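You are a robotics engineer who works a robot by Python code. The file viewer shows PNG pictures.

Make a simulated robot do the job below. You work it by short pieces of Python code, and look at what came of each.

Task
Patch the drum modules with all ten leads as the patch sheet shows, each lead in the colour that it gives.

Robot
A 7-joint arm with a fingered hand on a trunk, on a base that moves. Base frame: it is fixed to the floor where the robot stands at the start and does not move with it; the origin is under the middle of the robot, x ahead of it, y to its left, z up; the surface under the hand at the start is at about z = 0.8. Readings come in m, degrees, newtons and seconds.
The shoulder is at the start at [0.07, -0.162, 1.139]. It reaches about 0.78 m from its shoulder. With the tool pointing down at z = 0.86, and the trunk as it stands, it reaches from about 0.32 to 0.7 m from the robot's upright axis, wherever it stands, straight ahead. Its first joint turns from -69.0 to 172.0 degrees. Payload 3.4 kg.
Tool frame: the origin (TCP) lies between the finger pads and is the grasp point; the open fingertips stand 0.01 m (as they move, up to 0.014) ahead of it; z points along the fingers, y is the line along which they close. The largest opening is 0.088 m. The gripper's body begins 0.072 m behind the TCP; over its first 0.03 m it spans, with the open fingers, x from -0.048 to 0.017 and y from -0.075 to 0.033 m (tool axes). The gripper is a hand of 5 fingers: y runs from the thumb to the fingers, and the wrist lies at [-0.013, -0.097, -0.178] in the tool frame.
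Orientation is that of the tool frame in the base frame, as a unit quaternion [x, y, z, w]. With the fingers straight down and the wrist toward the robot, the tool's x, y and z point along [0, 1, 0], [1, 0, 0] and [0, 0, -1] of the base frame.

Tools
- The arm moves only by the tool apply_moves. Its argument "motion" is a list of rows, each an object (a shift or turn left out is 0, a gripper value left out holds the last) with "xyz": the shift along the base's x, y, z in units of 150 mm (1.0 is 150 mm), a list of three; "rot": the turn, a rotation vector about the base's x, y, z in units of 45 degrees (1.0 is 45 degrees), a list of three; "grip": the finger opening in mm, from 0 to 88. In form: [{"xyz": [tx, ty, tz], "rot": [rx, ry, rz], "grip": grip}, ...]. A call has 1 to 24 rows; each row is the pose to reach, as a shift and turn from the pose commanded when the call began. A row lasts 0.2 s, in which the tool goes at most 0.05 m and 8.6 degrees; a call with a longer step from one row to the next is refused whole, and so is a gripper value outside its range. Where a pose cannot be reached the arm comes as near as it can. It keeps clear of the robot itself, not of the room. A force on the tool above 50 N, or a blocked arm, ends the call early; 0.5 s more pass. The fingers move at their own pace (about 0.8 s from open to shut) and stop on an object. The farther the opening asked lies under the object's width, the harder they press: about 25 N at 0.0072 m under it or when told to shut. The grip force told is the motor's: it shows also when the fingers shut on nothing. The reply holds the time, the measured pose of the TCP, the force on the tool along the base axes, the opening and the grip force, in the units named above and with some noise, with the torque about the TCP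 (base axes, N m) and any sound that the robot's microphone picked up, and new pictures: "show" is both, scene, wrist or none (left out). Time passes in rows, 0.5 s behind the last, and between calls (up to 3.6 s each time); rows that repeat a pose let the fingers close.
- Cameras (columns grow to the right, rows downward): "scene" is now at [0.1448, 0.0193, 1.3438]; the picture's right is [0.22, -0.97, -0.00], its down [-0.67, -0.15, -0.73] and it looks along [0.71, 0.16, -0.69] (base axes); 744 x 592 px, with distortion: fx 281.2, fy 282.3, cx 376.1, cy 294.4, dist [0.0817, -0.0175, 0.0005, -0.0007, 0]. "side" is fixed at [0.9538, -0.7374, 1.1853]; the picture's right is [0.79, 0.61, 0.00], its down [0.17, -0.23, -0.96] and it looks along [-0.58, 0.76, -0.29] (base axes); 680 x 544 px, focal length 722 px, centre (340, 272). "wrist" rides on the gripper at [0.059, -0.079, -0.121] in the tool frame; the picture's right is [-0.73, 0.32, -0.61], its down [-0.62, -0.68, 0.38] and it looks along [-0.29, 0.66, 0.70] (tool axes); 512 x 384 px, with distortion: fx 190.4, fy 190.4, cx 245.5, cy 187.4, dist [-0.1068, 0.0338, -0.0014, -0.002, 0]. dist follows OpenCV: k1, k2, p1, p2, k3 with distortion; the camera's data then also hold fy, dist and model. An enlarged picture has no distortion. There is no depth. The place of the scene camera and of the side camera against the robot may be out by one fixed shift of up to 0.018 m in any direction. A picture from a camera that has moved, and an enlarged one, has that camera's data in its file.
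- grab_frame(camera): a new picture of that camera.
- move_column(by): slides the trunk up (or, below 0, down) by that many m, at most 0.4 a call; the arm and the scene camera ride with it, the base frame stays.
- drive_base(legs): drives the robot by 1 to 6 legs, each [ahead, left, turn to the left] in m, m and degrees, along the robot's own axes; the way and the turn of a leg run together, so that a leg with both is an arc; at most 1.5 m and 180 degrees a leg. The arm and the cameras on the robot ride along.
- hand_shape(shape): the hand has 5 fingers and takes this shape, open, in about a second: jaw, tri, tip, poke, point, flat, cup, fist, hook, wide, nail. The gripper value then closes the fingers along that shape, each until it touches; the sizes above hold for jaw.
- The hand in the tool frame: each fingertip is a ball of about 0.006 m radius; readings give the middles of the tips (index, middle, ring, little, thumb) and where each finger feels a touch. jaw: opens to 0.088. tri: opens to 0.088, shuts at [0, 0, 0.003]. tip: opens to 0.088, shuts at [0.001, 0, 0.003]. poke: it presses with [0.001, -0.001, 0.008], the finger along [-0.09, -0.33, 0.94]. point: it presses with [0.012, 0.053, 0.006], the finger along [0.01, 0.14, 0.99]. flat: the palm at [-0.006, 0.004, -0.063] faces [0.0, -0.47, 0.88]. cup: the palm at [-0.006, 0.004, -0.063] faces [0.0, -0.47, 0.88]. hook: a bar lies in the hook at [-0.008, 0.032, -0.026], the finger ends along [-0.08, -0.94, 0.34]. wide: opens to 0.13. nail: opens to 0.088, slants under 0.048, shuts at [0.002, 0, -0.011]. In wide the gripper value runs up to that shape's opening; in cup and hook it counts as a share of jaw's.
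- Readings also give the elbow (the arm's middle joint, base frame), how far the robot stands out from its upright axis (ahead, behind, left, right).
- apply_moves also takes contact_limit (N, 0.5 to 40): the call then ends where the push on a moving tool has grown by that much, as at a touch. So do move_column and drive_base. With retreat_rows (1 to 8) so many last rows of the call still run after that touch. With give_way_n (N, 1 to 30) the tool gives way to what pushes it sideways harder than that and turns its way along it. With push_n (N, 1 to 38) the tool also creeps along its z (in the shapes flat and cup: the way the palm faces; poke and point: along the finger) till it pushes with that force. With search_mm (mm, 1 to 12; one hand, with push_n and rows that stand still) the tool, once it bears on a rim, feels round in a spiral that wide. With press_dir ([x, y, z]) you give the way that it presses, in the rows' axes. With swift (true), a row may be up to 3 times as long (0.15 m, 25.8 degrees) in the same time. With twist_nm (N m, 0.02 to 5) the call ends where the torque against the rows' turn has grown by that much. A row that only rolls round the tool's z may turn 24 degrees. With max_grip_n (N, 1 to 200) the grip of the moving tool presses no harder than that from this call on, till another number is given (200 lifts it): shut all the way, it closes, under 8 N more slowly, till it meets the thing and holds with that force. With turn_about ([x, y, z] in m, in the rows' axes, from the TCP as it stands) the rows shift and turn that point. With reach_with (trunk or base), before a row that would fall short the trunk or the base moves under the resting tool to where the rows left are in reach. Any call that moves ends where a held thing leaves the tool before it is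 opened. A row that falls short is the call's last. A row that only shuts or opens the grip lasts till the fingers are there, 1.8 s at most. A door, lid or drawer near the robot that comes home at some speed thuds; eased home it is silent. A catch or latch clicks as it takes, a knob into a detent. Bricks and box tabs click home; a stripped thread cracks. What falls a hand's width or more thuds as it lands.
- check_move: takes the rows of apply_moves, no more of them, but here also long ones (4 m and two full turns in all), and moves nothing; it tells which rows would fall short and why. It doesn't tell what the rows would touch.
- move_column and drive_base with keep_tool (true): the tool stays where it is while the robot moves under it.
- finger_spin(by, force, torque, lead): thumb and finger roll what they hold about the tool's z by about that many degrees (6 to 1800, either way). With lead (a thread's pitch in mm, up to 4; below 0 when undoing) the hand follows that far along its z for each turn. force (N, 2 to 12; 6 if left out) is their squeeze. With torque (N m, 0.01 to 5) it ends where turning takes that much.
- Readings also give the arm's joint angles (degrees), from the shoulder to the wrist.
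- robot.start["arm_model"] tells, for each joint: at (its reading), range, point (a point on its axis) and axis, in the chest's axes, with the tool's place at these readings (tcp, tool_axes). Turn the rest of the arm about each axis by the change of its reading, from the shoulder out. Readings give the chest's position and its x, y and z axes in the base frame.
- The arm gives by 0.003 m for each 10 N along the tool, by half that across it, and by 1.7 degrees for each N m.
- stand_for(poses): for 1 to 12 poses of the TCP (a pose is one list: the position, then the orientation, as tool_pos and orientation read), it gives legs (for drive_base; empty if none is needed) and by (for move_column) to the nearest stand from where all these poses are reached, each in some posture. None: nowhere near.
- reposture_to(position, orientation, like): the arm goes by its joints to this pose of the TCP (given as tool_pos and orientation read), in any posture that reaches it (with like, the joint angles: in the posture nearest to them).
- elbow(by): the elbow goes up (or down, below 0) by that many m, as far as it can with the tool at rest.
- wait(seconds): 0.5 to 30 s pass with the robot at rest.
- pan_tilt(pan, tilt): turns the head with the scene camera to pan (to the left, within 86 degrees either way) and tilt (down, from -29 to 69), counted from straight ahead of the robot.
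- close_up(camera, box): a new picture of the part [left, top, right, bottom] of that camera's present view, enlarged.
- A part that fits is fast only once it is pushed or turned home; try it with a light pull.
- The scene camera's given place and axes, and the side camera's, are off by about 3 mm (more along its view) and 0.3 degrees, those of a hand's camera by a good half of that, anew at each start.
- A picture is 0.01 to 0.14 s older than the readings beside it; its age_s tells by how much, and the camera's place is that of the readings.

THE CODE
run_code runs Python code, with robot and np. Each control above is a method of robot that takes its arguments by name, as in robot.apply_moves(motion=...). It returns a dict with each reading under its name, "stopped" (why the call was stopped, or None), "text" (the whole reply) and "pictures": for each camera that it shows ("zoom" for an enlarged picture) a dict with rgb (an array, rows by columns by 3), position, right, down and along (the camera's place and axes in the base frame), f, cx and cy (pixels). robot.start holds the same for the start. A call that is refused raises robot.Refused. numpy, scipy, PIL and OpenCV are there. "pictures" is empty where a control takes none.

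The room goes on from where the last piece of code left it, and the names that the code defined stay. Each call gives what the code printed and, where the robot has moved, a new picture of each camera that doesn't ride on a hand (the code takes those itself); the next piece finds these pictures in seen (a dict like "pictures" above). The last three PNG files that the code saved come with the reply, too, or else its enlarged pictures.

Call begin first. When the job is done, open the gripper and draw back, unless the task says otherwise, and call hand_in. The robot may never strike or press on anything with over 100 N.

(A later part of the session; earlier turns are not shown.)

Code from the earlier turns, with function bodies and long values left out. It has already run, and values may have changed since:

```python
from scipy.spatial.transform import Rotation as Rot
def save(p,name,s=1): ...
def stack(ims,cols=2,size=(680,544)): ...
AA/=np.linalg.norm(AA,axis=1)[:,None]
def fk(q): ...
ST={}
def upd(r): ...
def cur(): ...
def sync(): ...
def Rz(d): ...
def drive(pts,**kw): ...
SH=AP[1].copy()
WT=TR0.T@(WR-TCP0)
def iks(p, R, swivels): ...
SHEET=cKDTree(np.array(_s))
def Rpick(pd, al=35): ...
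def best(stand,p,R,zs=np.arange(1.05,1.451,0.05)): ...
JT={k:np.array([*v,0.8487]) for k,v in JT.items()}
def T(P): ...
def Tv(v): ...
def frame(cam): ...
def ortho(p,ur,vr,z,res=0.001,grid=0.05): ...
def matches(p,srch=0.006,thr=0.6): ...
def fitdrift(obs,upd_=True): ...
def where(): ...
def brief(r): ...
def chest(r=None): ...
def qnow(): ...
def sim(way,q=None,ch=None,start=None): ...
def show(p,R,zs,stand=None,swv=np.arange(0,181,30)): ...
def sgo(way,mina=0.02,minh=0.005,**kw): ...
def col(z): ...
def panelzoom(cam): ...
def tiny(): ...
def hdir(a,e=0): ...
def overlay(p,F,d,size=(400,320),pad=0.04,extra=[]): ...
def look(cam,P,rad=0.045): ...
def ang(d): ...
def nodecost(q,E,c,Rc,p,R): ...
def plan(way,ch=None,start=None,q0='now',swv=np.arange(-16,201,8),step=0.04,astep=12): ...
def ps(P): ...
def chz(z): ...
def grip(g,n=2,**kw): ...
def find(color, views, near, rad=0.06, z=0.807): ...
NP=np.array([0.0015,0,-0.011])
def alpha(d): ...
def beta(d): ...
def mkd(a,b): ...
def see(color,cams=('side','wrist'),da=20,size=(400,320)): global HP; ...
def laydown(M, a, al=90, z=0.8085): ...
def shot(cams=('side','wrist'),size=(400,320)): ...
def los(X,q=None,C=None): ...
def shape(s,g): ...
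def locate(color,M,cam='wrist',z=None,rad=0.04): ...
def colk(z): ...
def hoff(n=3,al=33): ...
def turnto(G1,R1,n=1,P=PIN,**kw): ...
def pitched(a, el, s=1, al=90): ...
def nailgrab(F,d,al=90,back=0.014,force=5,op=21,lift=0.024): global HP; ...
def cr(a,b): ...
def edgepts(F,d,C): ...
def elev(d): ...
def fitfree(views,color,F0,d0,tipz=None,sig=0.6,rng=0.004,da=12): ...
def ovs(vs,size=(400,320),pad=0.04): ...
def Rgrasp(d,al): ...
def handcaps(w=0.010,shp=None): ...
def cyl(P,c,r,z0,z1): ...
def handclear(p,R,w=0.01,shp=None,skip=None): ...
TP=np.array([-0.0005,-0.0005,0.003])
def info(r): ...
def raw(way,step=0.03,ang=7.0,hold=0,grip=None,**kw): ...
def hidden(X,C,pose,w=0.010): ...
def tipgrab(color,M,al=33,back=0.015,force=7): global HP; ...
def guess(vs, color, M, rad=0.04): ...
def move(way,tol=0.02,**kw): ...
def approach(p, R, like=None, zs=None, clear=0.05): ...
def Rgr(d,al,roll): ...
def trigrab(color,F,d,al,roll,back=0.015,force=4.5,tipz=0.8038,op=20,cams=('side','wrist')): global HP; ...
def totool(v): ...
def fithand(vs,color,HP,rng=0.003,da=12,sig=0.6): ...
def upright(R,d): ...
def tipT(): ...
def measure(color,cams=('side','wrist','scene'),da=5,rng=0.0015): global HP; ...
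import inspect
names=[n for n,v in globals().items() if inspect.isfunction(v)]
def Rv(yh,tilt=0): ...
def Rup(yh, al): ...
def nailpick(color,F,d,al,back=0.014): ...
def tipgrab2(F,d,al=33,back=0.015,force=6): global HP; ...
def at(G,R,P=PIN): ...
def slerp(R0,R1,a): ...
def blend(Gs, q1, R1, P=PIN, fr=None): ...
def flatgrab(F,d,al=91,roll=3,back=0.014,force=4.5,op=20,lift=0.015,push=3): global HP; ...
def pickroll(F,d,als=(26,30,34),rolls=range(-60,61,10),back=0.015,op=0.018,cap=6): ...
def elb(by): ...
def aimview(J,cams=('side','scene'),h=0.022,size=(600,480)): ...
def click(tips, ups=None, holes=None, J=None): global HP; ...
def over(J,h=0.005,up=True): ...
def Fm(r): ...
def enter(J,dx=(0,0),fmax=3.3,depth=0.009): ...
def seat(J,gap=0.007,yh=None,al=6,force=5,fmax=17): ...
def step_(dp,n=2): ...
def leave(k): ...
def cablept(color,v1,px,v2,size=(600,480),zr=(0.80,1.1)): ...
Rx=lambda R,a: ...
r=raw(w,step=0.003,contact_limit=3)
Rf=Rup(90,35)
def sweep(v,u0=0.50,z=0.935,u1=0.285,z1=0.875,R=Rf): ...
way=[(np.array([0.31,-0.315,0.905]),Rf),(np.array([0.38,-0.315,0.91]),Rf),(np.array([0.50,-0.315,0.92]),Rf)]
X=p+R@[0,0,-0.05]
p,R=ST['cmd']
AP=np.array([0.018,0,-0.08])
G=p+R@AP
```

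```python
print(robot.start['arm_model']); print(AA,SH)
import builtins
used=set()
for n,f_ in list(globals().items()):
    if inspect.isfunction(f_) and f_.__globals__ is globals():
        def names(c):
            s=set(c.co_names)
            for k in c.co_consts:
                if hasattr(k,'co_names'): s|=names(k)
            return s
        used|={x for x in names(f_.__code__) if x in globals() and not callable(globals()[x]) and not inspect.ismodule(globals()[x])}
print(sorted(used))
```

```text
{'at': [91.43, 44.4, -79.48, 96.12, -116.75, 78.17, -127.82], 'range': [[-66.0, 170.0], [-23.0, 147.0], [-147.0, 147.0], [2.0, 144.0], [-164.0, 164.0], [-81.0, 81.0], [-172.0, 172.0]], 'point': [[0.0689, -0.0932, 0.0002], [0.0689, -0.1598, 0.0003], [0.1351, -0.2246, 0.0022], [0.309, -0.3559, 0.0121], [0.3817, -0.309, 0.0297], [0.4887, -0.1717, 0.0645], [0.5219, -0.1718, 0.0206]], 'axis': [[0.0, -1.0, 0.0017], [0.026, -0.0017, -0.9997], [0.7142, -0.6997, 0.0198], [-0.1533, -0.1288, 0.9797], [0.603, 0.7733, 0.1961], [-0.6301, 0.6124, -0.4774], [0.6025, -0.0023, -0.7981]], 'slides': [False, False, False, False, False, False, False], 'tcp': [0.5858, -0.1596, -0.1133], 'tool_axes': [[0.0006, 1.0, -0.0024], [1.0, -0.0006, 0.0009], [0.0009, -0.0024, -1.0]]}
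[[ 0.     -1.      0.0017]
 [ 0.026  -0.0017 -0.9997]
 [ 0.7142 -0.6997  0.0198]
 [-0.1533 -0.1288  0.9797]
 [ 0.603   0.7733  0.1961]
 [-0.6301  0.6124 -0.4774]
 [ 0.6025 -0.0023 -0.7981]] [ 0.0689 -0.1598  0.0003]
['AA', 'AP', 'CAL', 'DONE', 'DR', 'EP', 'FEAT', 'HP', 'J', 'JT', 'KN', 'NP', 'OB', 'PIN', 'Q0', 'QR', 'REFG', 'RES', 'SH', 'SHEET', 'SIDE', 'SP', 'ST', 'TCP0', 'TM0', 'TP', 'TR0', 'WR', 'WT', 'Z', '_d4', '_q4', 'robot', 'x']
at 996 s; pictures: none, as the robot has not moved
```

```python
AP=np.array(robot.start['arm_model']['point'])
c_,Rc_=chest();pp,RR,pts,_=fk(qnow());print('fk err',c_+Rc_@pp-cur()[0],'elbow err',c_+Rc_@pts[3]-T(ST['r']['elbow']),'SH',pts[1]-SH,'wrist',(pts[5]-pp)@RR-WT)
KEEP={k:np.array(globals()[k]).copy() for k in('AA','AP','EP','NP','PIN','Q0','QR','SH','SP','TCP0','TM0','TP','TR0','WR','WT','Z')}
sync();p,R=ST['cmd'];cp=np.array([0.018,0,-0.08]);G=p+R@cp
way=turnto(G+[-0.008,0,-0.008],Rup(90,-5),P=cp);print(handclear(*way[-1],0.01,'tri'),sim(way))
r=sgo(way,step=0.01,ang=3,contact_limit=4)
p,R=ST['cmd'];r=raw([(p+[0.05,0,0],R)],step=0.005,contact_limit=3);print(r['stopped'],Tv(r['force']).round(1))
X=np.array([0.40,-0.315,0.93]);save(stack([look('side',X,0.11),look('scene',X,0.11),frame('wrist')],3,(450,360)),'a.png')
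```

```text
fk err [-0.0003  0.0011  0.0025] elbow err [0.0035 0.0001 0.0006] SH [-0.  0.  0.] wrist [ 0.      0.0001 -0.0001]
[(27.6, 'knob', [0, -12, 3]), (41.8, 'case', [0, -12, 3]), (67.2, 'H_O', [7, 17, -8])] {'q': array([  73.,   60., -108.,   93.,   34.,  -40.,   69.]), 'arm': 0.088, 'hand': 0.083, 'marg': 29, 'err': 0.0, 'jump': 39, 'sw': 110}
t=1000 tcp [ 0.434  -0.3151  0.9003] F [-1.  -0.7 -0.9] w 0.0807 g 0.0 elb [ 0.548 -0.601  1.218] q [71, 60, -105, 93, 34, -40, 68] 
None [ 0.3 -0.7  0.6]
at 1002 s; pictures: scene, side, a.png
```

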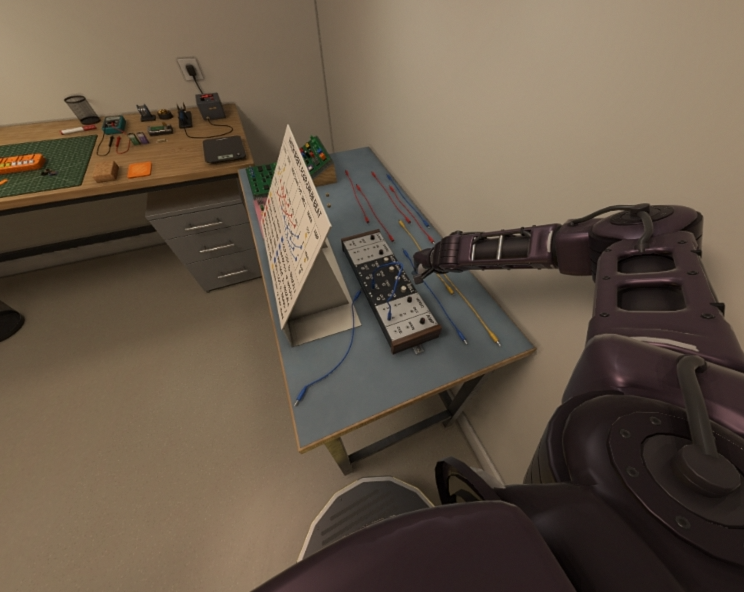

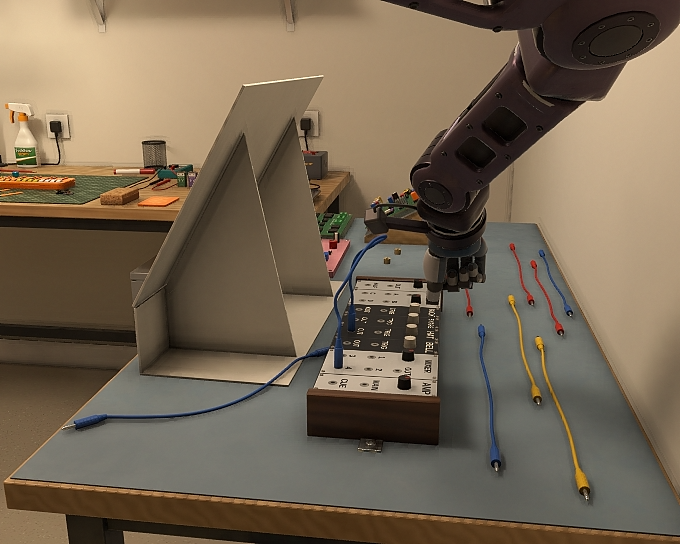

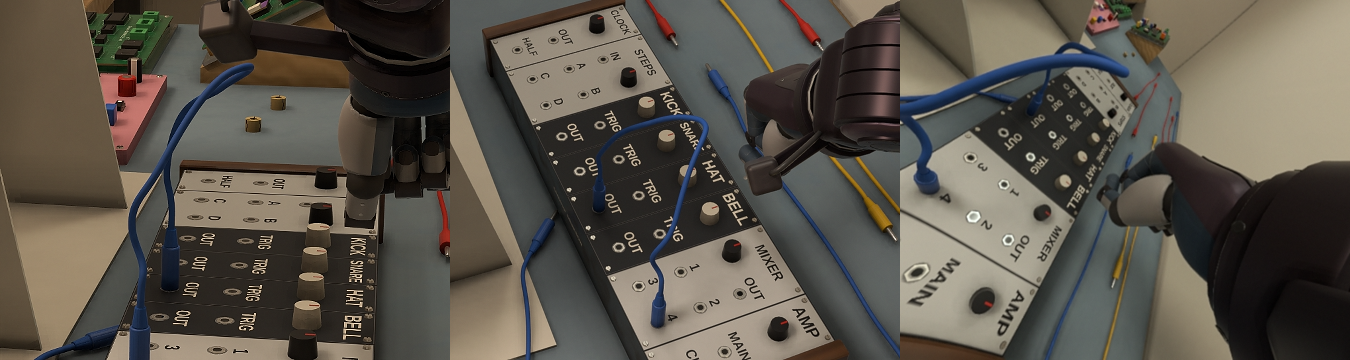

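```python
PALM=np.array([-0.006,0.004,-0.063])
def Rplate(yaw=0,pitch=15,lean=0):
    R=np.c_[[0,0,1.],[0.47,0.883,0],[-0.883,0.47,0]];R=Rot.from_matrix(R).as_matrix()
    return Rz(yaw)@Rot.from_euler('x',-pitch,degrees=True).as_matrix()@Rot.from_euler('y',-lean,degrees=True).as_matrix()@R
for G in([0.49,-0.315,0.96],[0.315,-0.315,0.94]):
    R=Rplate(5,15,0 if G[0]>0.4 else 25);print(G,'wrist',at(G,R,PALM)[0]+R@WT,'n',(R@[0,-0.47,0.88]).round(2));show(*at(G,R,PALM),[1.2,1.28],swv=np.arange(0,141,20))
tiny()
```

```text
[0.49, -0.315, 0.96] wrist [ 0.556  -0.4497  0.9907] n [-0.99 -0.09  0.  ]
 z 1.20 sw  20 [ 12.  26.  25.  85.  82. -62.  35.] cl 0.070 self 0.105 m 19
 z 1.20 sw  20 [  12.   26.   25.   85.  -98.   62. -145.] cl 0.070 self 0.105 m 19
 z 1.20 sw  40 [  7.  38.  12.  85.  96. -47.  35.] cl 0.070 self 0.134 m 33
 z 1.20 sw  40 [   7.   38.   12.   85.  -84.   47. -145.] cl 0.070 self 0.134 m 27
 z 1.20 sw  60 [  5.  50.  -2.  85. 114. -33.  29.] cl 0.070 self 0.160 m 47
 z 1.20 sw  60 [   5.   50.   -2.   85.  -66.   33. -151.] cl 0.070 self 0.160 m 21
 z 1.20 sw  80 [ 10.  62. -22.  85. 146. -22.   9.] cl 0.070 self 0.180 m 18
 z 1.20 sw 100 [ 31.  72. -57.  85.  19.  20. 148.] cl 0.060 self 0.191 m 24
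 z 1.20 sw 120 [  73.   73. -113.   85. -122.  -29.  -60.] cl 0.060 self 0.193 m 33
 z 1.20 sw 120 [  73.   73. -113.   85.   58.   29.  120.] cl 0.060 self 0.193 m 33
 z 1.28 sw   0 [ 18.  15.  39.  70.  75. -70.  14.] cl 0.070 self 0.076 m 10
 z 1.28 sw   0 [  18.   15.   39.   70. -105.   70. -166.] cl 0.070 self 0.076 m 6
 z 1.28 sw  20 [ 12.  24.  24.  70.  90. -58.  16.] cl 0.070 self 0.097 m 22
 z 1.28 sw  20 [  12.   24.   24.   70.  -90.   58. -164.] cl 0.070 self 0.097 m 8
 z 1.28 sw  40 [  9.  34.   8.  70. 107. -46.  14.] cl 0.070 self 0.122 m 34
 z 1.28 sw  60 [  9.  44.  -9.  70. 129. -35.   5.] cl 0.070 self 0.145 m 34
 z 1.28 sw  80 [ 14.  54. -30.  70. -18.  28. 166.] cl 0.070 self 0.163 m 6
 z 1.28 sw 100 [ 28.  62. -59.  70.  20.  29. 140.] cl 0.070 self 0.175 m 32
 z 1.28 sw 120 [  50.   64.  -96.   70. -128.  -36.  -59.] cl 0.070 self 0.181 m 36
 z 1.28 sw 120 [ 50.  64. -96.  70.  52.  36. 121.] cl 0.070 self 0.181 m 45
 z 1.28 sw 140 [  71.   60. -131.   70. -106.  -47.  -67.] cl 0.070 self 0.180 m 15
 z 1.28 sw 140 [  71.   60. -131.   70.   74.   47.  113.] cl 0.070 self 0.180 m 15
[0.315, -0.315, 0.94] wrist [ 0.3782 -0.4438  0.9933] n [-0.89 -0.19 -0.41]
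 z 1.20 sw   0 [ 11.   3.  16. 105.  43. -65.  31.] cl 0.054 self 0.032 m 15
 z 1.20 sw   0 [  11.    3.   16.  105. -137.   65. -149.] cl 0.054 self 0.032 m 15
 z 1.20 sw  20 [  9.  17.   2. 105.  47. -53.  45.] cl 0.054 self 0.072 m 27
 z 1.20 sw  20 [   9.   17.    2.  105. -133.   53. -135.] cl 0.054 self 0.072 m 27
 z 1.20 sw  40 [ 10.  32. -12. 105.  46. -41.  61.] cl 0.054 self 0.111 m 39
 z 1.20 sw  40 [  10.   32.  -12.  105. -134.   41. -119.] cl 0.054 self 0.111 m 30
 z 1.20 sw  60 [ 16.  46. -30. 105.  39. -29.  83.] cl 0.054 self 0.144 m 39
 z 1.20 sw  60 [  16.   46.  -30.  105. -141.   29.  -97.] cl 0.054 self 0.144 m 23
 z 1.20 sw  80 [ 32.  56. -56. 105.  17. -21. 119.] cl 0.054 self 0.167 m 39
 z 1.20 sw 120 [  85.   55. -128.  105.  -40.  -30. -157.] cl 0.054 self 0.177 m 14
 z 1.20 sw 120 [  85.   55. -128.  105.  140.   30.   23.] cl 0.054 self 0.177 m 18
 z 1.28 sw   0 [  8.   2.  16.  91.  51. -54.  17.] cl 0.054 self 0.030 m 25
 z 1.28 sw   0 [   8.    2.   16.   91. -129.   54. -163.] cl 0.054 self 0.030 m 8
 z 1.28 sw  20 [  6.  15.   1.  91.  55. -41.  29.] cl 0.054 self 0.065 m 38
 z 1.28 sw  20 [   6.   15.    1.   91. -125.   41. -151.] cl 0.054 self 0.065 m 21
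 z 1.28 sw  40 [  8.  28. -15.  91.  55. -29.  45.] cl 0.054 self 0.099 m 51
 z 1.28 sw  40 [   8.   28.  -15.   91. -125.   29. -135.] cl 0.054 self 0.099 m 36
 z 1.28 sw  60 [ 14.  40. -34.  91.  45. -17.  70.] cl 0.054 self 0.129 m 53
 z 1.28 sw  60 [  14.   40.  -34.   91. -135.   17. -110.] cl 0.054 self 0.129 m 28
 z 1.28 sw  80 [ 27.  49. -58.  91.  -5. -11. 134.] cl 0.054 self 0.151 m 37
 z 1.28 sw 100 [ 48.  53. -89.  91. 132.  18.  11.] cl 0.054 self 0.163 m 31
 z 1.28 sw 120 [  68.   50. -120.   91.  -56.  -31. -146.] cl 0.054 self 0.166 m 26
 z 1.28 sw 120 [  68.   50. -120.   91.  124.   31.   34.] cl 0.054 self 0.166 m 26
at 1002 s; pictures: t.png
```

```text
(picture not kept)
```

```python
p,R=ST['cmd'];sgo([(p+[0.04,0,0.03],R)],quiet=True)
move([at([0.52,-0.315,0.985],Rplate(5,12,0),PALM)])
upd(robot.hand_shape(shape='flat'));p,R=cur();print((np.array(ST['r']['fingertips'])@R.T+p).round(3))
way=[at([0.42,-0.315,0.975],Rplate(5,12,0),PALM),at([0.35,-0.315,0.965],Rplate(5,12,15),PALM),at([0.322,-0.315,0.945],Rplate(5,12,35),PALM)]
ft=np.array(ST['r']['fingertips'])
for p,R in way:
    X=ft@R.T+p;print(X[:,2].min().round(3),X[:,0].min().round(3),SHEET.query(X)[0].min().round(3))
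print(sim(way))
r=sgo(way[:2],step=0.012,ang=4,contact_limit=5)
X=np.array([0.34,-0.315,0.93]);save(stack([look('side',X,0.13),look('scene',X,0.13),frame('wrist')],3,(450,360)),'a.png')
```

```text
t=1008 tcp [ 0.4609 -0.2943  0.9855] F [-0.4  0.3 -0.6] w 0.0807 g 0.0 elb [ 0.506 -0.699  1.057] q [10, 42, 2, 67, 121, -44, 8] 
[[ 0.503 -0.228  0.983]
 [ 0.505 -0.223  0.962]
 [ 0.503 -0.235  0.946]
 [ 0.503 -0.262  0.932]
 [ 0.514 -0.258  1.015]]
0.922 0.403 0.136
0.91 0.33 0.07
0.892 0.292 0.035
{'q': array([ 12.,  36., -25.,  91.,  46., -23.,  53.]), 'arm': 0.092, 'hand': 0.061, 'marg': 42, 'err': 0.0, 'jump': 23, 'sw': 52}
t=1016 tcp [ 0.291  -0.2961  0.951 ] F [ 0.4 -0.1  0.7] w 0.0000 g 0.1 elb [ 0.492 -0.697  1.05 ] q [12, 41, -26, 90, 75, -14, 47]
at 1016 s; pictures: scene, side, a.png
```

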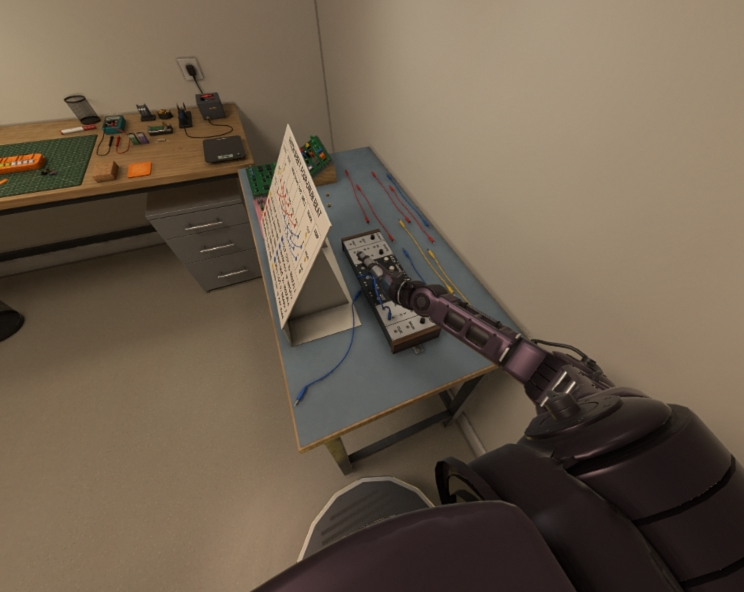

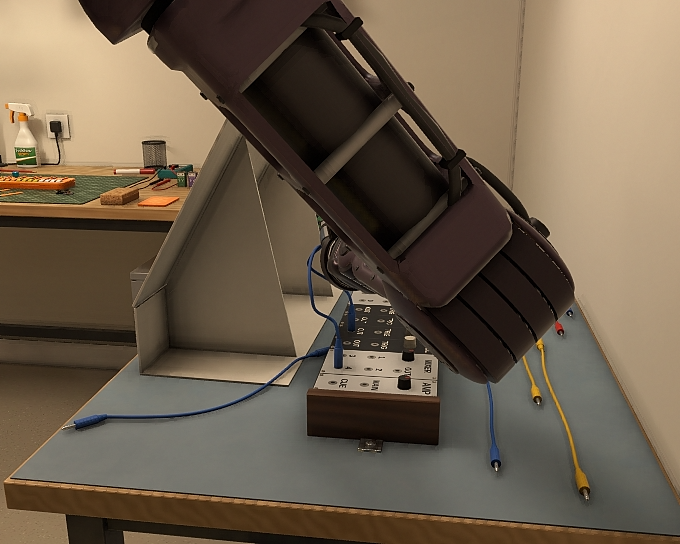

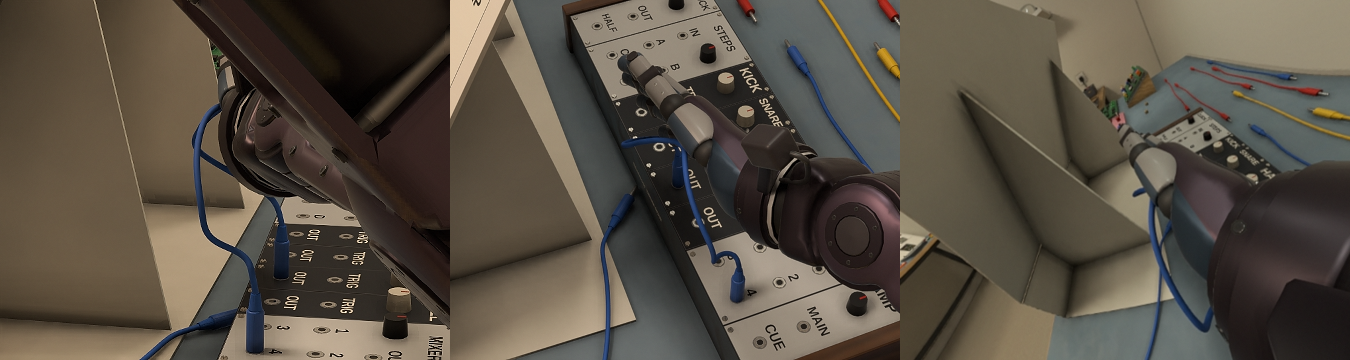

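```python
ft=np.array(ST['r']['fingertips'])
for G,ln in(([0.322,-0.315,0.945],35),([0.315,-0.32,0.925],55),([0.315,-0.32,0.915],70)):
    p,R=at(G,Rplate(3,12,ln),PALM);X=np.r_[ft,[[0.062,-0.086,-0.129]]]@R.T+p;print(X[:,2].min().round(3),SHEET.query(X)[0].round(3),sim([(p,R)]),handclear(p,R,0.01,'tri')[:2])
way=[at([0.322,-0.315,0.945],Rplate(3,12,35),PALM),at([0.315,-0.32,0.925],Rplate(3,12,55),PALM)]
r=sgo(way,step=0.01,ang=4,contact_limit=5,hold=3)
i0=look('scene',np.array([0.32,-0.315,0.9]),0.13)
r=sgo([way[0],at([0.37,-0.315,0.975],Rplate(5,12,20),PALM),at([0.48,-0.315,1.0],Rplate(5,12,0),PALM)],step=0.012,ang=4,contact_limit=4)
elb(0.15)
X=np.array([0.33,-0.315,0.91]);save(stack([i0,look('side',X,0.12),look('scene',X,0.12)],3,(450,360)),'a.png')
```

```text
0.898 [0.046 0.054 0.06  0.071 0.044 0.127] {'q': array([ 10.,  33., -21.,  92.,  42., -26.,  53.]), 'arm': 0.099, 'hand': 0.061, 'marg': 52, 'err': 0.0, 'jump': 14, 'sw': 47} [(34.7, 'sheet', [7, 17, -8]), (41.5, 'M4', [-12, -30, -100])]
0.887 [0.03  0.043 0.056 0.072 0.034 0.127] {'q': array([ 10.,  31., -23.,  92.,  26., -32.,  49.]), 'arm': 0.093, 'hand': 0.046, 'marg': 49, 'err': 0.0, 'jump': 11, 'sw': 45} [(30.9, 'M4', [-12, -30, -100]), (36.3, 'case', [-38, 12, -36])]
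0.886 [0.026 0.042 0.057 0.076 0.033 0.131] {'q': array([ 11.,  30., -25.,  92.,  15., -37.,  45.]), 'arm': 0.091, 'hand': 0.039, 'marg': 44, 'err': 0.0, 'jump': 10, 'sw': 45} [(26.6, 'M4', [-12, -30, -100]), (28.8, 'case', [-38, 12, -36])]
t=1020 tcp [ 0.277  -0.3057  0.8767] F [-0.4 -0.   0.4] w 0.0000 g 0.0 elb [ 0.45  -0.696  1.016] q [10, 30, -22, 92, 27, -32, 48] 
t=1030 tcp [ 0.421  -0.2933  0.9999] F [-0.3 -0.5 -0. ] w 0.0000 g 0.0 elb [ 0.513 -0.711  1.061] q [7, 45, -5, 78, 121, -33, 14]
at 1031 s; pictures: scene, side, a.png
```

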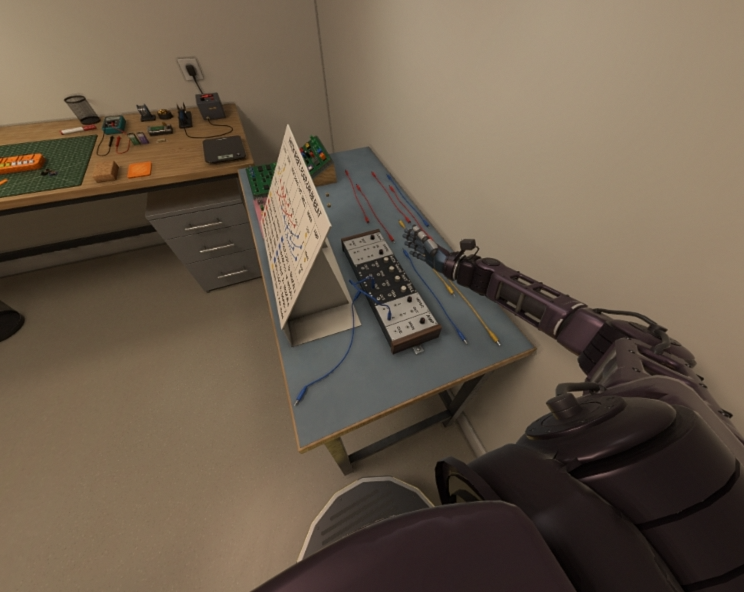

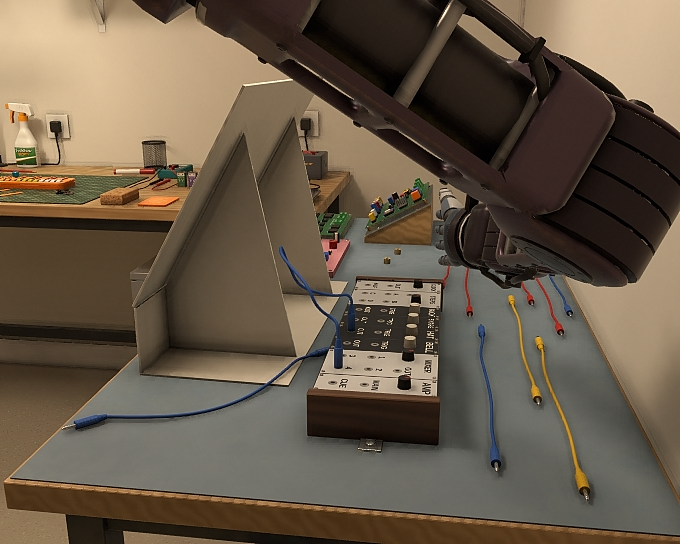

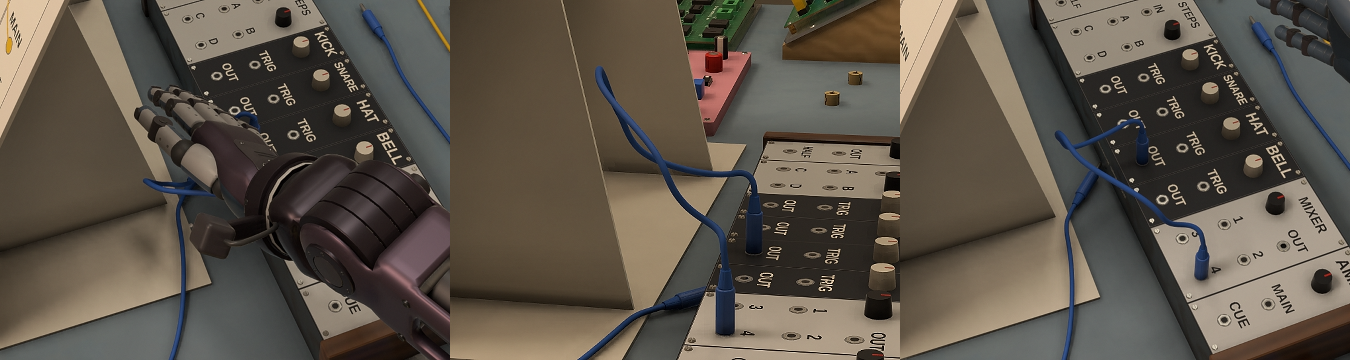

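```python
def goto(G,R,P=NP,zc=None,like=None,zsafe=1.03):
    # empty hand: rise, change trunk, travel by joints to above G
    p,R0=cur()
    if p[2]<zsafe-0.06: sgo([(np.r_[p[:2],min(zsafe-0.04,p[2]+0.12)],R0)],quiet=True)
    if zc is not None and abs(chest()[0][2]-zc)>0.02:
        (col if zc>chest()[0][2] else colk)(zc)
    return approach(*at(G,R,P),like=like)
F4,d4,e,v=locate('b',np.array([0.105,-0.455,0.807]),'side')
shape('nail',21)
Rk=Rpick(ang(d4),-90);G=F4-0.014*d4
goto([0.25,-0.50,1.0],Rk,zc=1.39,like=[30,35,-85,90,0,-35,60])
sgo([at(G+[0,0,0.1],Rk,NP)],quiet=True)
nailpick('b',F4,d4,-90)
way=[at([0.20,-0.51,0.84],Rpick(250,-90),NP),at([0.33,-0.525,0.84],Rpick(290,-90),NP)]
print(ps(plan(way)),sim(way));save(ST['im'],'a.png')
```

```text
plug mid [ 0.1061 -0.4573  0.807 ] ang -135.0 err 0.23
t=1042 tcp [ 0.2513 -0.4991  0.9889] F [0.7 0.3 0.2] w 0.0219 g 0.1 elb [ 0.554 -0.631  1.277] q [51, 61, -98, 126, 18, -41, 50] 
plug mid [ 0.1055 -0.458   0.807 ] ang -134.9 err 0.16
touch [ 0.1061 -0.4567  0.8083] True
w 0.0062 g 5.3 F [0.2 0.3 0.2] tips [[3.1, 7.5, -10.8], [2.3, -10.2, -11.8]] touch [[3.5, 3.3, -10.2], [2.5, -6.5, -11.3]]  
{'ok': True, 'cost': 5.7, 'arm': 0.143, 'hand': 0.054, 'self': 0.096, 'marg': 19, 'jump': 29, 'q0': array([ 29.,  28., -83.,  80.,  22., -26.,  24.]), 'q1': array([  17.,   42.,  -52.,   70.,   91.,  -62., -107.])} {'q': array([  64.,   36., -145.,   70.,    2.,   31.,   30.]), 'arm': 0.11, 'hand': 0.054, 'marg': 2, 'err': 0.0, 'jump': 8, 'sw': 152}
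at 1052 s; pictures: scene, side, a.png
```

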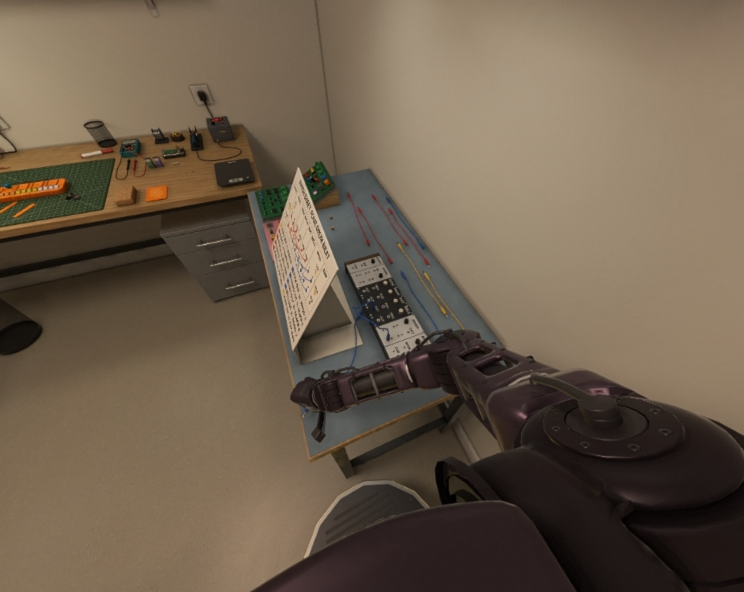

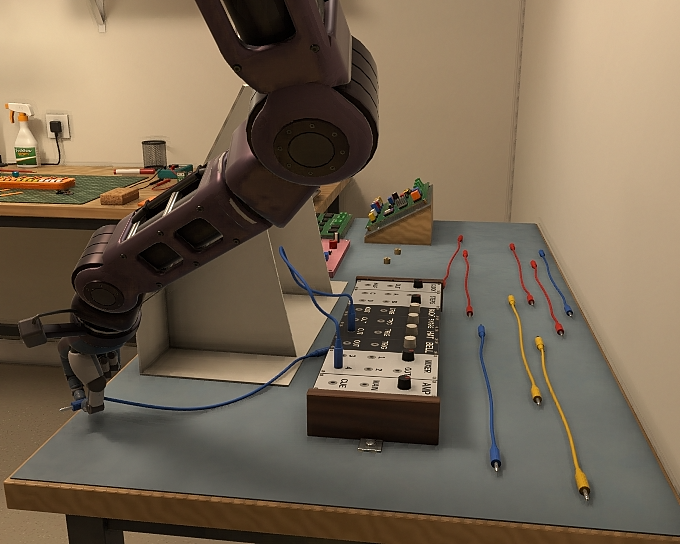

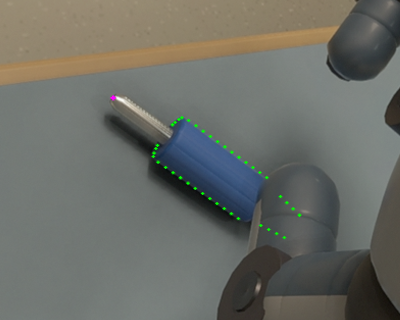

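```python
way=[at([0.20,-0.51,0.84],Rpick(250,-90),NP),at([0.33,-0.52,0.84],Rpick(300,-90),NP)]
r=move(way);info(r)
laydown([0.33,-0.52],300,-90)
F4,d4,e,v=locate('b',np.array([0.33,-0.52,0.807]))
Rk=Rpick(ang(d4)+15,90);G=F4-0.014*d4
show(*at(G,Rk,NP),[1.39,1.44],swv=np.arange(0,161,20))
save(stack([overlay(v,F4,d4,(500,400),0.05),look('side',np.array([0.3,-0.42,0.82]),0.13)],2,(500,400)),'a.png')
```

```text
t=1057 tcp [ 0.3283 -0.5186  0.8286] F [-0.6  0.8 -0.2] w 0.0049 g 5.3 elb [ 0.482 -0.643  1.174] q [27, 42, -66, 67, 97, -62, -114] 
w 0.0049 g 5.3 F [-0.6  0.8 -0.2] tips [[2.8, 5.6, -10.7], [2.3, -11.2, -12.4]] touch [[3.2, 3.4, -10.0], [3.1, -7.0, -11.0]]  
t=1063 tcp [ 0.3291 -0.5189  0.8489] F [ 0.2  0.2 -0.9] w 0.0226 g 0.0 elb [ 0.498 -0.65   1.184] q [26, 45, -64, 73, 96, -63, -110] 
plug mid [ 0.3324 -0.5193  0.807 ] ang -58.5 err 0.19
 z 1.39 sw   0 [-17.   2.  -6.  88. -37. -53.  71.] cl 0.037 self 0.013 m 24
 z 1.39 sw   0 [ -17.    2.   -6.   88.  143.   53. -109.] cl 0.037 self 0.013 m 20
 z 1.39 sw  20 [-14.  14. -22.  88. -32. -61.  85.] cl 0.037 self 0.056 m 20
 z 1.39 sw  20 [-14.  14. -22.  88. 148.  61. -95.] cl 0.037 self 0.056 m 15
 z 1.39 sw  40 [ -7.  25. -39.  88. -24. -68. 100.] cl 0.037 self 0.085 m 13
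 z 1.39 sw  40 [ -7.  25. -39.  88. 156.  68. -80.] cl 0.037 self 0.085 m 8
 z 1.39 sw  60 [  4.  33. -60.  88. -16. -73. 115.] cl 0.037 self 0.105 m 7
 z 1.39 sw 120 [  48.   29. -132.   88.   13.  -74.  160.] cl 0.037 self 0.116 m 6
 z 1.44 sw   0 [-12.   1.  -6.  71. -44. -44.  81.] cl 0.037 self 0.022 m 24
 z 1.44 sw   0 [-12.   1.  -6.  71. 136.  44. -99.] cl 0.037 self 0.022 m 24
 z 1.44 sw  20 [ -9.  11. -23.  71. -37. -52.  94.] cl 0.037 self 0.048 m 29
 z 1.44 sw  20 [ -9.  11. -23.  71. 143.  52. -86.] cl 0.037 self 0.048 m 20
 z 1.44 sw  40 [ -3.  20. -42.  71. -28. -58. 106.] cl 0.037 self 0.071 m 22
 z 1.44 sw  40 [ -3.  20. -42.  71. 152.  58. -74.] cl 0.037 self 0.071 m 12
 z 1.44 sw  60 [  6.  27. -62.  71. -19. -63. 120.] cl 0.037 self 0.087 m 17
 z 1.44 sw  80 [ 18.  30. -85.  71.  -9. -67. 133.] cl 0.037 self 0.094 m 14
 z 1.44 sw 100 [  30.   29. -108.   71.    1.  -67.  146.] cl 0.037 self 0.096 m 13
 z 1.44 sw 120 [  40.   24. -129.   71.   12.  -66.  160.] cl 0.037 self 0.094 m 12
at 1063 s; pictures: scene, side, a.png
```

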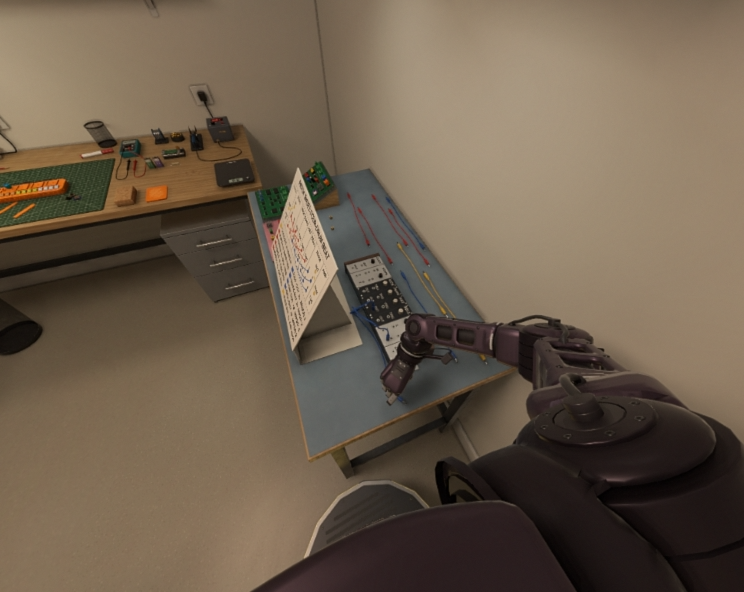

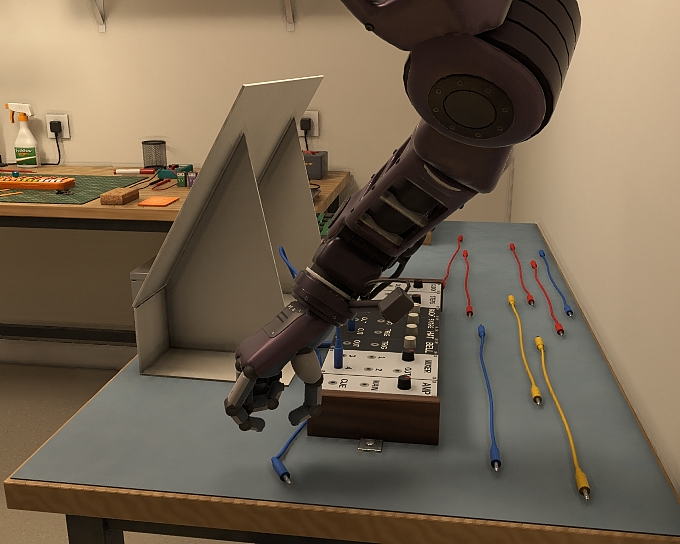

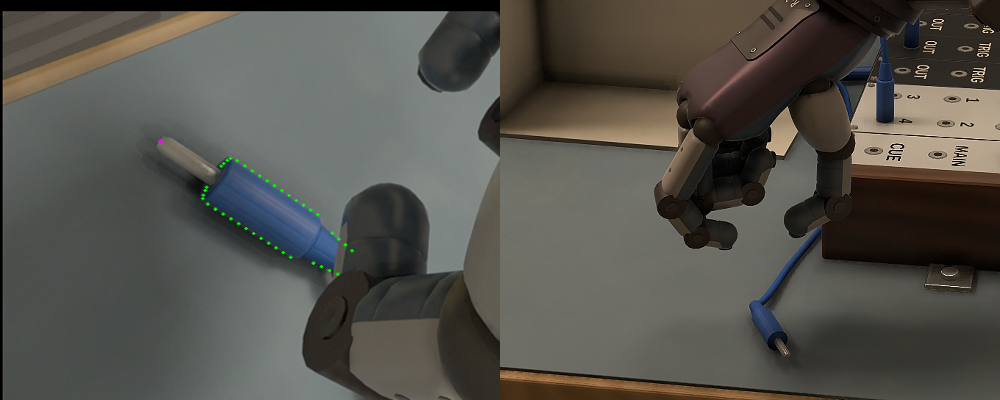

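```python
poses={'pickR':at([0.54,-0.465,0.807],Rv(0),NP),'pickL165':at([0.55,-0.15,0.807],Rv(160),NP),'pickL140':at([0.55,-0.08,0.807],Rv(140),NP),'pickL0':at([0.55,-0.12,0.807],Rv(0),NP),
 'leanC':at([0.446,-0.48,0.83],pitched(256,38),NP),'triC0':at([0.445,-0.48,0.822],Rgr(hdir(256,-42),30,0),TP),'triC30':at([0.445,-0.48,0.822],Rgr(hdir(256,-42),30,-30),TP),
 'leanB38':at([0.518,-0.38,0.83],pitched(0,38),NP),'leanB15':at([0.518,-0.15,0.83],pitched(0,38),NP),'leanB25':at([0.518,-0.25,0.83],pitched(-20,38),NP),'triB15':at([0.515,-0.15,0.822],Rgr(hdir(0,-42),30,15),TP)}
for k,yh in(('CLK_OUT',50),('CLK_OUT',100),('IN',70),('C',50),('C',115),('M3',45),('M3',120),('M2',90)): poses[k+str(yh)]=at(JT[k]+[0,0,0.02],Rup(yh,12),TP)
stands=[where(),np.array([0.22,-0.80,110.]),np.array([0.20,-0.80,125.]),np.array([0.22,-0.80,95.])]
print(ang(Rgr(hdir(256,-42),30,-30)[:,1]))
for k,(p,R) in poses.items():
    out=[]
    for s in stands:
        b=best(s,p,R,np.arange(1.08,1.451,0.06));out.append('      -      ' if b is None else '%5.2f z%.2f s%3d'%(b[0] if b[4]>0.03 else min(b[5]/15,1.5),b[1],b[2]))
    print('%10s'%k,' | '.join(out))
tiny()
```

```text
7.1226800661403615
     pickR  0.80 z1.08 s140 |  0.67 z1.14 s160 |  0.73 z1.14 s160 |  0.87 z1.38 s  0
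  pickL165       -       |       -       |       -       |       -      
  pickL140       -       |       -       |       -       |       -      
    pickL0       -       |  0.47 z1.08 s140 |  0.80 z1.14 s120 |       -      
     leanC  0.95 z1.44 s 40 |  0.90 z1.44 s 20 |  0.77 z1.44 s 60 |  0.81 z1.44 s  0
     triC0  0.67 z1.38 s140 |  0.93 z1.38 s140 |  0.80 z1.14 s160 |  0.67 z1.44 s120
    triC30  1.27 z1.44 s140 |  0.40 z1.44 s160 |  0.80 z1.44 s180 |  0.73 z1.44 s140
   leanB38  1.50 z1.26 s140 |  1.50 z1.38 s180 |  1.00 z1.32 s200 |  1.50 z1.38 s160
   leanB15       -       |  1.00 z1.14 s140 |  0.73 z1.14 s160 |  0.93 z1.14 s140
   leanB25  0.95 z1.20 s140 |  0.95 z1.32 s160 |  0.95 z1.32 s180 |  0.95 z1.32 s140
    triB15  0.80 z1.20 s140 |  1.50 z1.32 s140 |  1.13 z1.32 s160 |  0.53 z1.26 s140
 CLK_OUT50       -       |  1.39 z1.20 s120 |  1.39 z1.26 s120 |  1.39 z1.08 s120
CLK_OUT100       -       |  1.39 z1.08 s100 |  1.39 z1.14 s120 |       -      
      IN70       -       |  1.39 z1.26 s120 |  1.39 z1.32 s140 |  1.39 z1.20 s120
       C50  0.72 z1.08 s  0 |  1.35 z1.20 s100 |  1.35 z1.08 s120 |  1.35 z1.08 s120
      C115       -       |  1.39 z1.20 s120 |  1.39 z1.20 s120 |  1.22 z1.08 s 80
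      M345  1.39 z1.44 s120 |  1.39 z1.44 s 40 |  1.39 z1.44 s 80 |  1.39 z1.44 s 40
     M3120  1.39 z1.38 s120 |  1.39 z1.44 s140 |  1.39 z1.44 s160 |  1.39 z1.44 s120
      M290  1.39 z1.44 s140 |  1.39 z1.44 s120 |  1.39 z1.44 s160 |  1.39 z1.44 s120
at 1063 s; pictures: t.png
```

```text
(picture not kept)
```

```python
goto([0.50,-0.50,0.99],Rv(100),like=[20,70,-60,100,20,-35,60])
def register(cams=('scene','wrist'),srch=0.02):
    z=panelzoom('scene');ms=matches(z,srch,0.6);fitdrift([(z,ms)])
    obs=[]
    for c in cams:
        z=panelzoom(c);ms=matches(z,0.005,0.6);obs.append((z,ms));print(c,len(ms),end=' ');fitdrift([(z,ms)],False) if len(ms)>3 else None
    fitdrift([o for o in obs if len(o[1])>3]);sync();return obs
r=drive([(0.21,-0.803,115)],keep_tool=True);brief(r)
r=upd(robot.pan_tilt(pan=-45,tilt=52));sync()
obs=register();print(where())
save(stack([ortho(z,(0.3,0.52),(-0.48,0.0),0.8487,0.0006) for z,m in obs],1,(800,367)),'a.png')
```

```text
by planner
t=1068 tcp [ 0.5016 -0.4998  0.9794] F [-0.6  0.7 -0.4] w 0.0226 g 0.0 elb [ 0.518 -0.854  1.18 ] q [-30, 41, 20, 111, 51, -53, -10] 
None [  0.2087  -0.8067 115.0876] [0.261, 0.261, 0.261, 0.451]
t=1073 tcp [ 0.4999 -0.4991  0.9788] F [ 0.3 -0.2  0.1] w 0.0226 g 0.1 elb [ 0.535 -0.845  1.232] q [-61, 20, 40, 124, 47, -41, -5] 
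drift du,dv mm [ 3.16 -2.28] deg -0.41 n 27 med res 0.02
scene 27 drift du,dv mm [ 0.02 -0.03] deg -0.00 n 27 med res 0.02
wrist 27 drift du,dv mm [0.23 1.43] deg 0.10 n 27 med res 0.29
drift du,dv mm [0.11 0.44] deg 0.04 n 54 med res 0.41
[  0.2083  -0.8073 114.7183]
at 1074 s; pictures: scene, side, a.png
```

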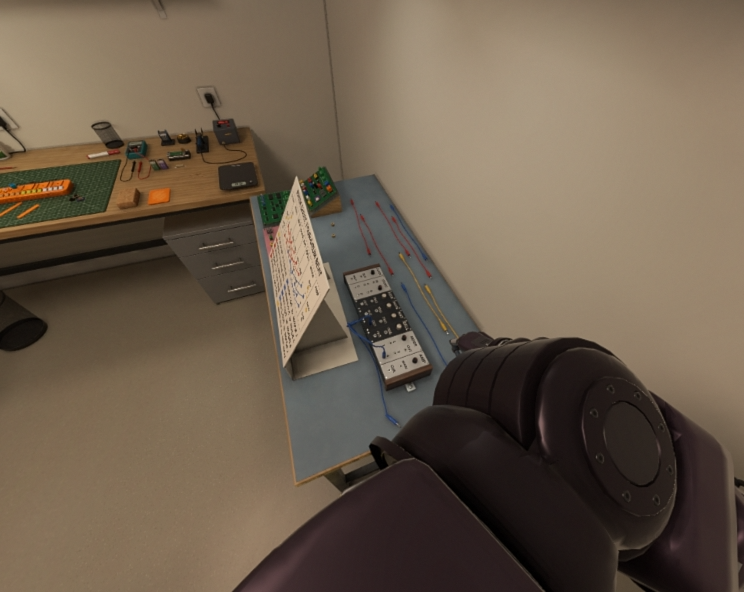

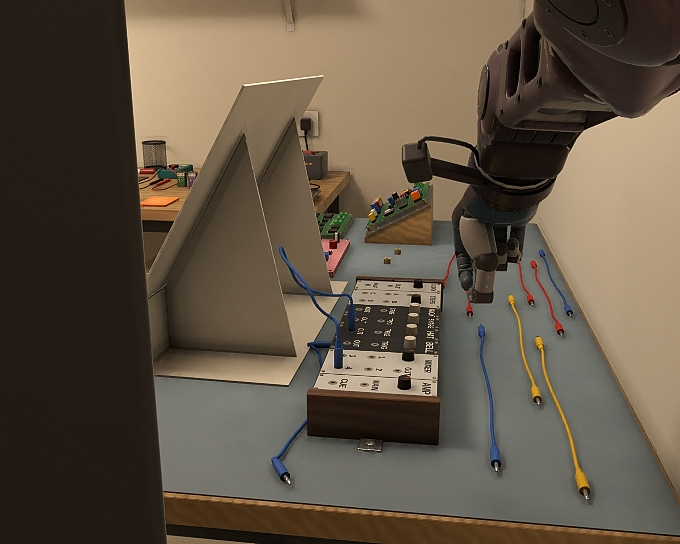

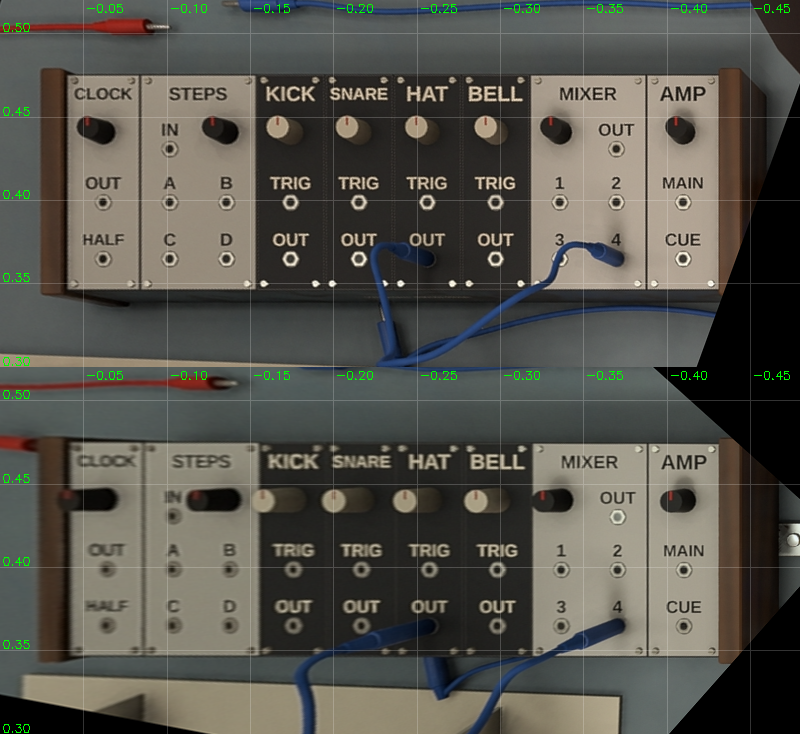

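```python
F2,d2,e,v=locate('b',np.array([0.536,-0.468,0.807]),'side')
def tryz(way,zs=(1.14,1.22,1.30,1.38,1.45)):
    out=[]
    for z in zs:
        P=plan(way[1:],ch=chz(z),start=way[0],q0=None);print(z,ps(P));out.append((P['cost'],z,P))
    return min(out,key=lambda o:o[0])
G=F2-0.014*d2
w1=[at(G,Rv(ang(d2)+90+10),NP),at(G+[0,0.03,0.15],Rv(20),NP)]
w2=[at([0.53,-0.42,1.0],Rv(30),NP),at([0.53,-0.40,1.13],Rv(70),NP),at([0.59,-0.48,1.15],Rv(80),NP),at([0.52,-0.39,1.05],Rv(90),NP),at([0.45,-0.30,0.95],Rv(100),NP)]
w3=[at([0.45,-0.30,0.95],Rv(100),NP),at([0.50,-0.26,0.89],pitched(15,15),NP),at([0.518,-0.25,0.83],pitched(15,38),NP)]
for w in(w1,w2,w3): tryz(w,(1.22,1.34,1.45));print()
tiny()
```

```text
plug mid [ 0.5344 -0.4656  0.807 ] ang -90.1 err 0.33
1.22 {'ok': True, 'cost': 7.5, 'arm': 0.044, 'hand': 0.027, 'self': 0.175, 'marg': 2, 'jump': 33, 'q0': array([  -6.,   86.,  -57.,  122., -150.,   79.,  -14.]), 'q1': array([ -19.,  126.,  -44.,  140., -140.,   59.,  -10.])}
1.34 {'ok': True, 'cost': 6.2, 'arm': 0.042, 'hand': 0.027, 'self': 0.184, 'marg': 5, 'jump': 9, 'q0': array([  7.,  68., -75.,  95.,  23., -71., 166.]), 'q1': array([ 10.,  92., -70., 124.,  28., -76., 157.])}
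1.45 {'ok': True, 'cost': 2.2, 'arm': 0.121, 'hand': 0.027, 'self': 0.06, 'marg': 4, 'jump': 14, 'q0': array([-14.,  15.,  15.,  59., -24., -54., 108.]), 'q1': array([-27.,  18.,  23., 103., -11., -77.,  84.])}

1.22 {'ok': True, 'cost': 13.6, 'arm': 0.097, 'hand': 0.062, 'self': 0.086, 'marg': 1, 'jump': 24, 'q0': array([ 138.,   23.,  129.,  142.,    4.,  -36., -146.]), 'q1': array([ 127.,   29.,  138.,  118.,  -51.,  -46., -153.])}
1.34 {'ok': True, 'cost': 14.9, 'arm': 0.052, 'hand': 0.062, 'self': 0.112, 'marg': 1, 'jump': 23, 'q0': array([-12., 103., -48., 130.,  27., -70., 155.]), 'q1': array([-65., 114.,  -6., 104., -25., -30., 152.])}
1.45 {'ok': True, 'cost': 8.0, 'arm': 0.08, 'hand': 0.062, 'self': 0.058, 'marg': 3, 'jump': 12, 'q0': array([-29.,  19.,  27., 112.,  -7., -78.,  72.]), 'q1': array([-13.,  29.,  19.,  82.,  37., -43.,  -8.])}

1.22 {'ok': True, 'cost': 6.8, 'arm': 0.023, 'hand': -0.001, 'self': 0.16, 'marg': 7, 'jump': 30, 'q0': array([-28.,  54.,  35., 118.,  50., -70.,  21.]), 'q1': array([  9.,  50.,  21.,  36.,  95., -74., -43.])}
1.34 {'ok': False, 'cost': 1000000000.0, 'why': 'no solution at row 5/6 [ 0.5126 -0.2514  0.8204]'}
1.45 {'ok': False, 'cost': 1000000000.0, 'why': 'no solution at row 3/6 [ 0.4986 -0.2604  0.879 ]'}
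at 1074 s; pictures: t.png
```

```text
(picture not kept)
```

```python
def posecost(p,R,z,swv=np.arange(0,181,15)):
    c,Rc=chz(z);b=(99,None,None)
    for s,q,E in iks(Rc.T@(p-c),Rc.T@R,swv):
        n=nodecost(q,E,c,Rc,p,R);cost=n[0]+4*np.clip(1-n[2]/0.02,0,3)**2
        if cost<b[0]: b=(cost,s,q)
    return b
def scan(G,R,P=NP,rolls=(-40,-20,0,20),zs=(1.22,1.3,1.38,1.45)):
    for ro in rolls:
        print(' roll %3d'%ro,' | '.join((lambda b:'z%.2f   -      '%z if b[1] is None else 'z%.2f %4.1f s%3d'%(z,b[0],b[1]))(posecost(*at(G,Rx(R,ro),P),z)) for z in zs))
for G_,R_ in[(G,Rv(8)),([0.53,-0.40,1.0],Rv(40)),([0.55,-0.42,1.14],Rv(70)),([0.45,-0.30,0.95],Rv(90)),([0.516,-0.25,0.832],pitched(0,27))]:
    print(G_);scan(G_,R_)
tiny()
```

```text
[ 0.5344 -0.4636  0.807 ]
 roll -40 z1.22 18.0 s  0 | z1.30 16.1 s 15 | z1.38 14.4 s 15 | z1.45   -      
 roll -20 z1.22  4.9 s  0 | z1.30  4.1 s  0 | z1.38  1.0 s 30 | z1.45  0.5 s 30
 roll   0 z1.22  1.6 s135 | z1.30  0.4 s150 | z1.38  0.2 s165 | z1.45  0.0 s 45
 roll  20 z1.22  0.1 s165 | z1.30  0.3 s150 | z1.38  0.0 s105 | z1.45  0.0 s 30
[0.53, -0.4, 1.0]
 roll -40 z1.22   -       | z1.30  0.9 s 45 | z1.38  0.6 s 60 | z1.45  0.3 s 60
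 roll -20 z1.22   -       | z1.30  2.5 s 15 | z1.38  0.5 s 45 | z1.45  0.2 s 60
 roll   0 z1.22  0.7 s150 | z1.30  0.4 s150 | z1.38  0.2 s150 | z1.45  0.4 s 45
 roll  20 z1.22  0.2 s150 | z1.30  0.0 s150 | z1.38  0.0 s165 | z1.45  0.5 s 75
[0.55, -0.42, 1.14]
 roll -40 z1.22   -       | z1.30   -       | z1.38  1.3 s 75 | z1.45  0.7 s 90
 roll -20 z1.22   -       | z1.30   -       | z1.38  0.9 s 60 | z1.45  0.6 s 75
 roll   0 z1.22  1.6 s105 | z1.30  1.1 s135 | z1.38  0.6 s165 | z1.45  0.3 s165
 roll  20 z1.22  0.5 s120 | z1.30  0.4 s135 | z1.38  0.1 s150 | z1.45  0.0 s165
[0.45, -0.3, 0.95]
 roll -40 z1.22  0.1 s 45 | z1.30  0.0 s 60 | z1.38  0.0 s 60 | z1.45  0.0 s 45
 roll -20 z1.22  0.1 s 60 | z1.30  0.0 s 30 | z1.38  0.0 s 30 | z1.45  0.0 s 30
 roll   0 z1.22  0.0 s150 | z1.30  0.1 s135 | z1.38  0.0 s 60 | z1.45  0.0 s 15
 roll  20 z1.22  0.0 s135 | z1.30  0.1 s135 | z1.38  0.0 s 90 | z1.45  0.0 s 75
[0.516, -0.25, 0.832]
 roll -40 z1.22  0.1 s150 | z1.30  0.2 s135 | z1.38   -       | z1.45   -      
 roll -20 z1.22  0.0 s 30 | z1.30  0.0 s 15 | z1.38   -       | z1.45   -      
 roll   0 z1.22  0.0 s 45 | z1.30  0.0 s 45 | z1.38   -       | z1.45   -      
 roll  20 z1.22  0.2 s135 | z1.30   -       | z1.38   -       | z1.45   -
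at 1074 s; pictures: t.png
```

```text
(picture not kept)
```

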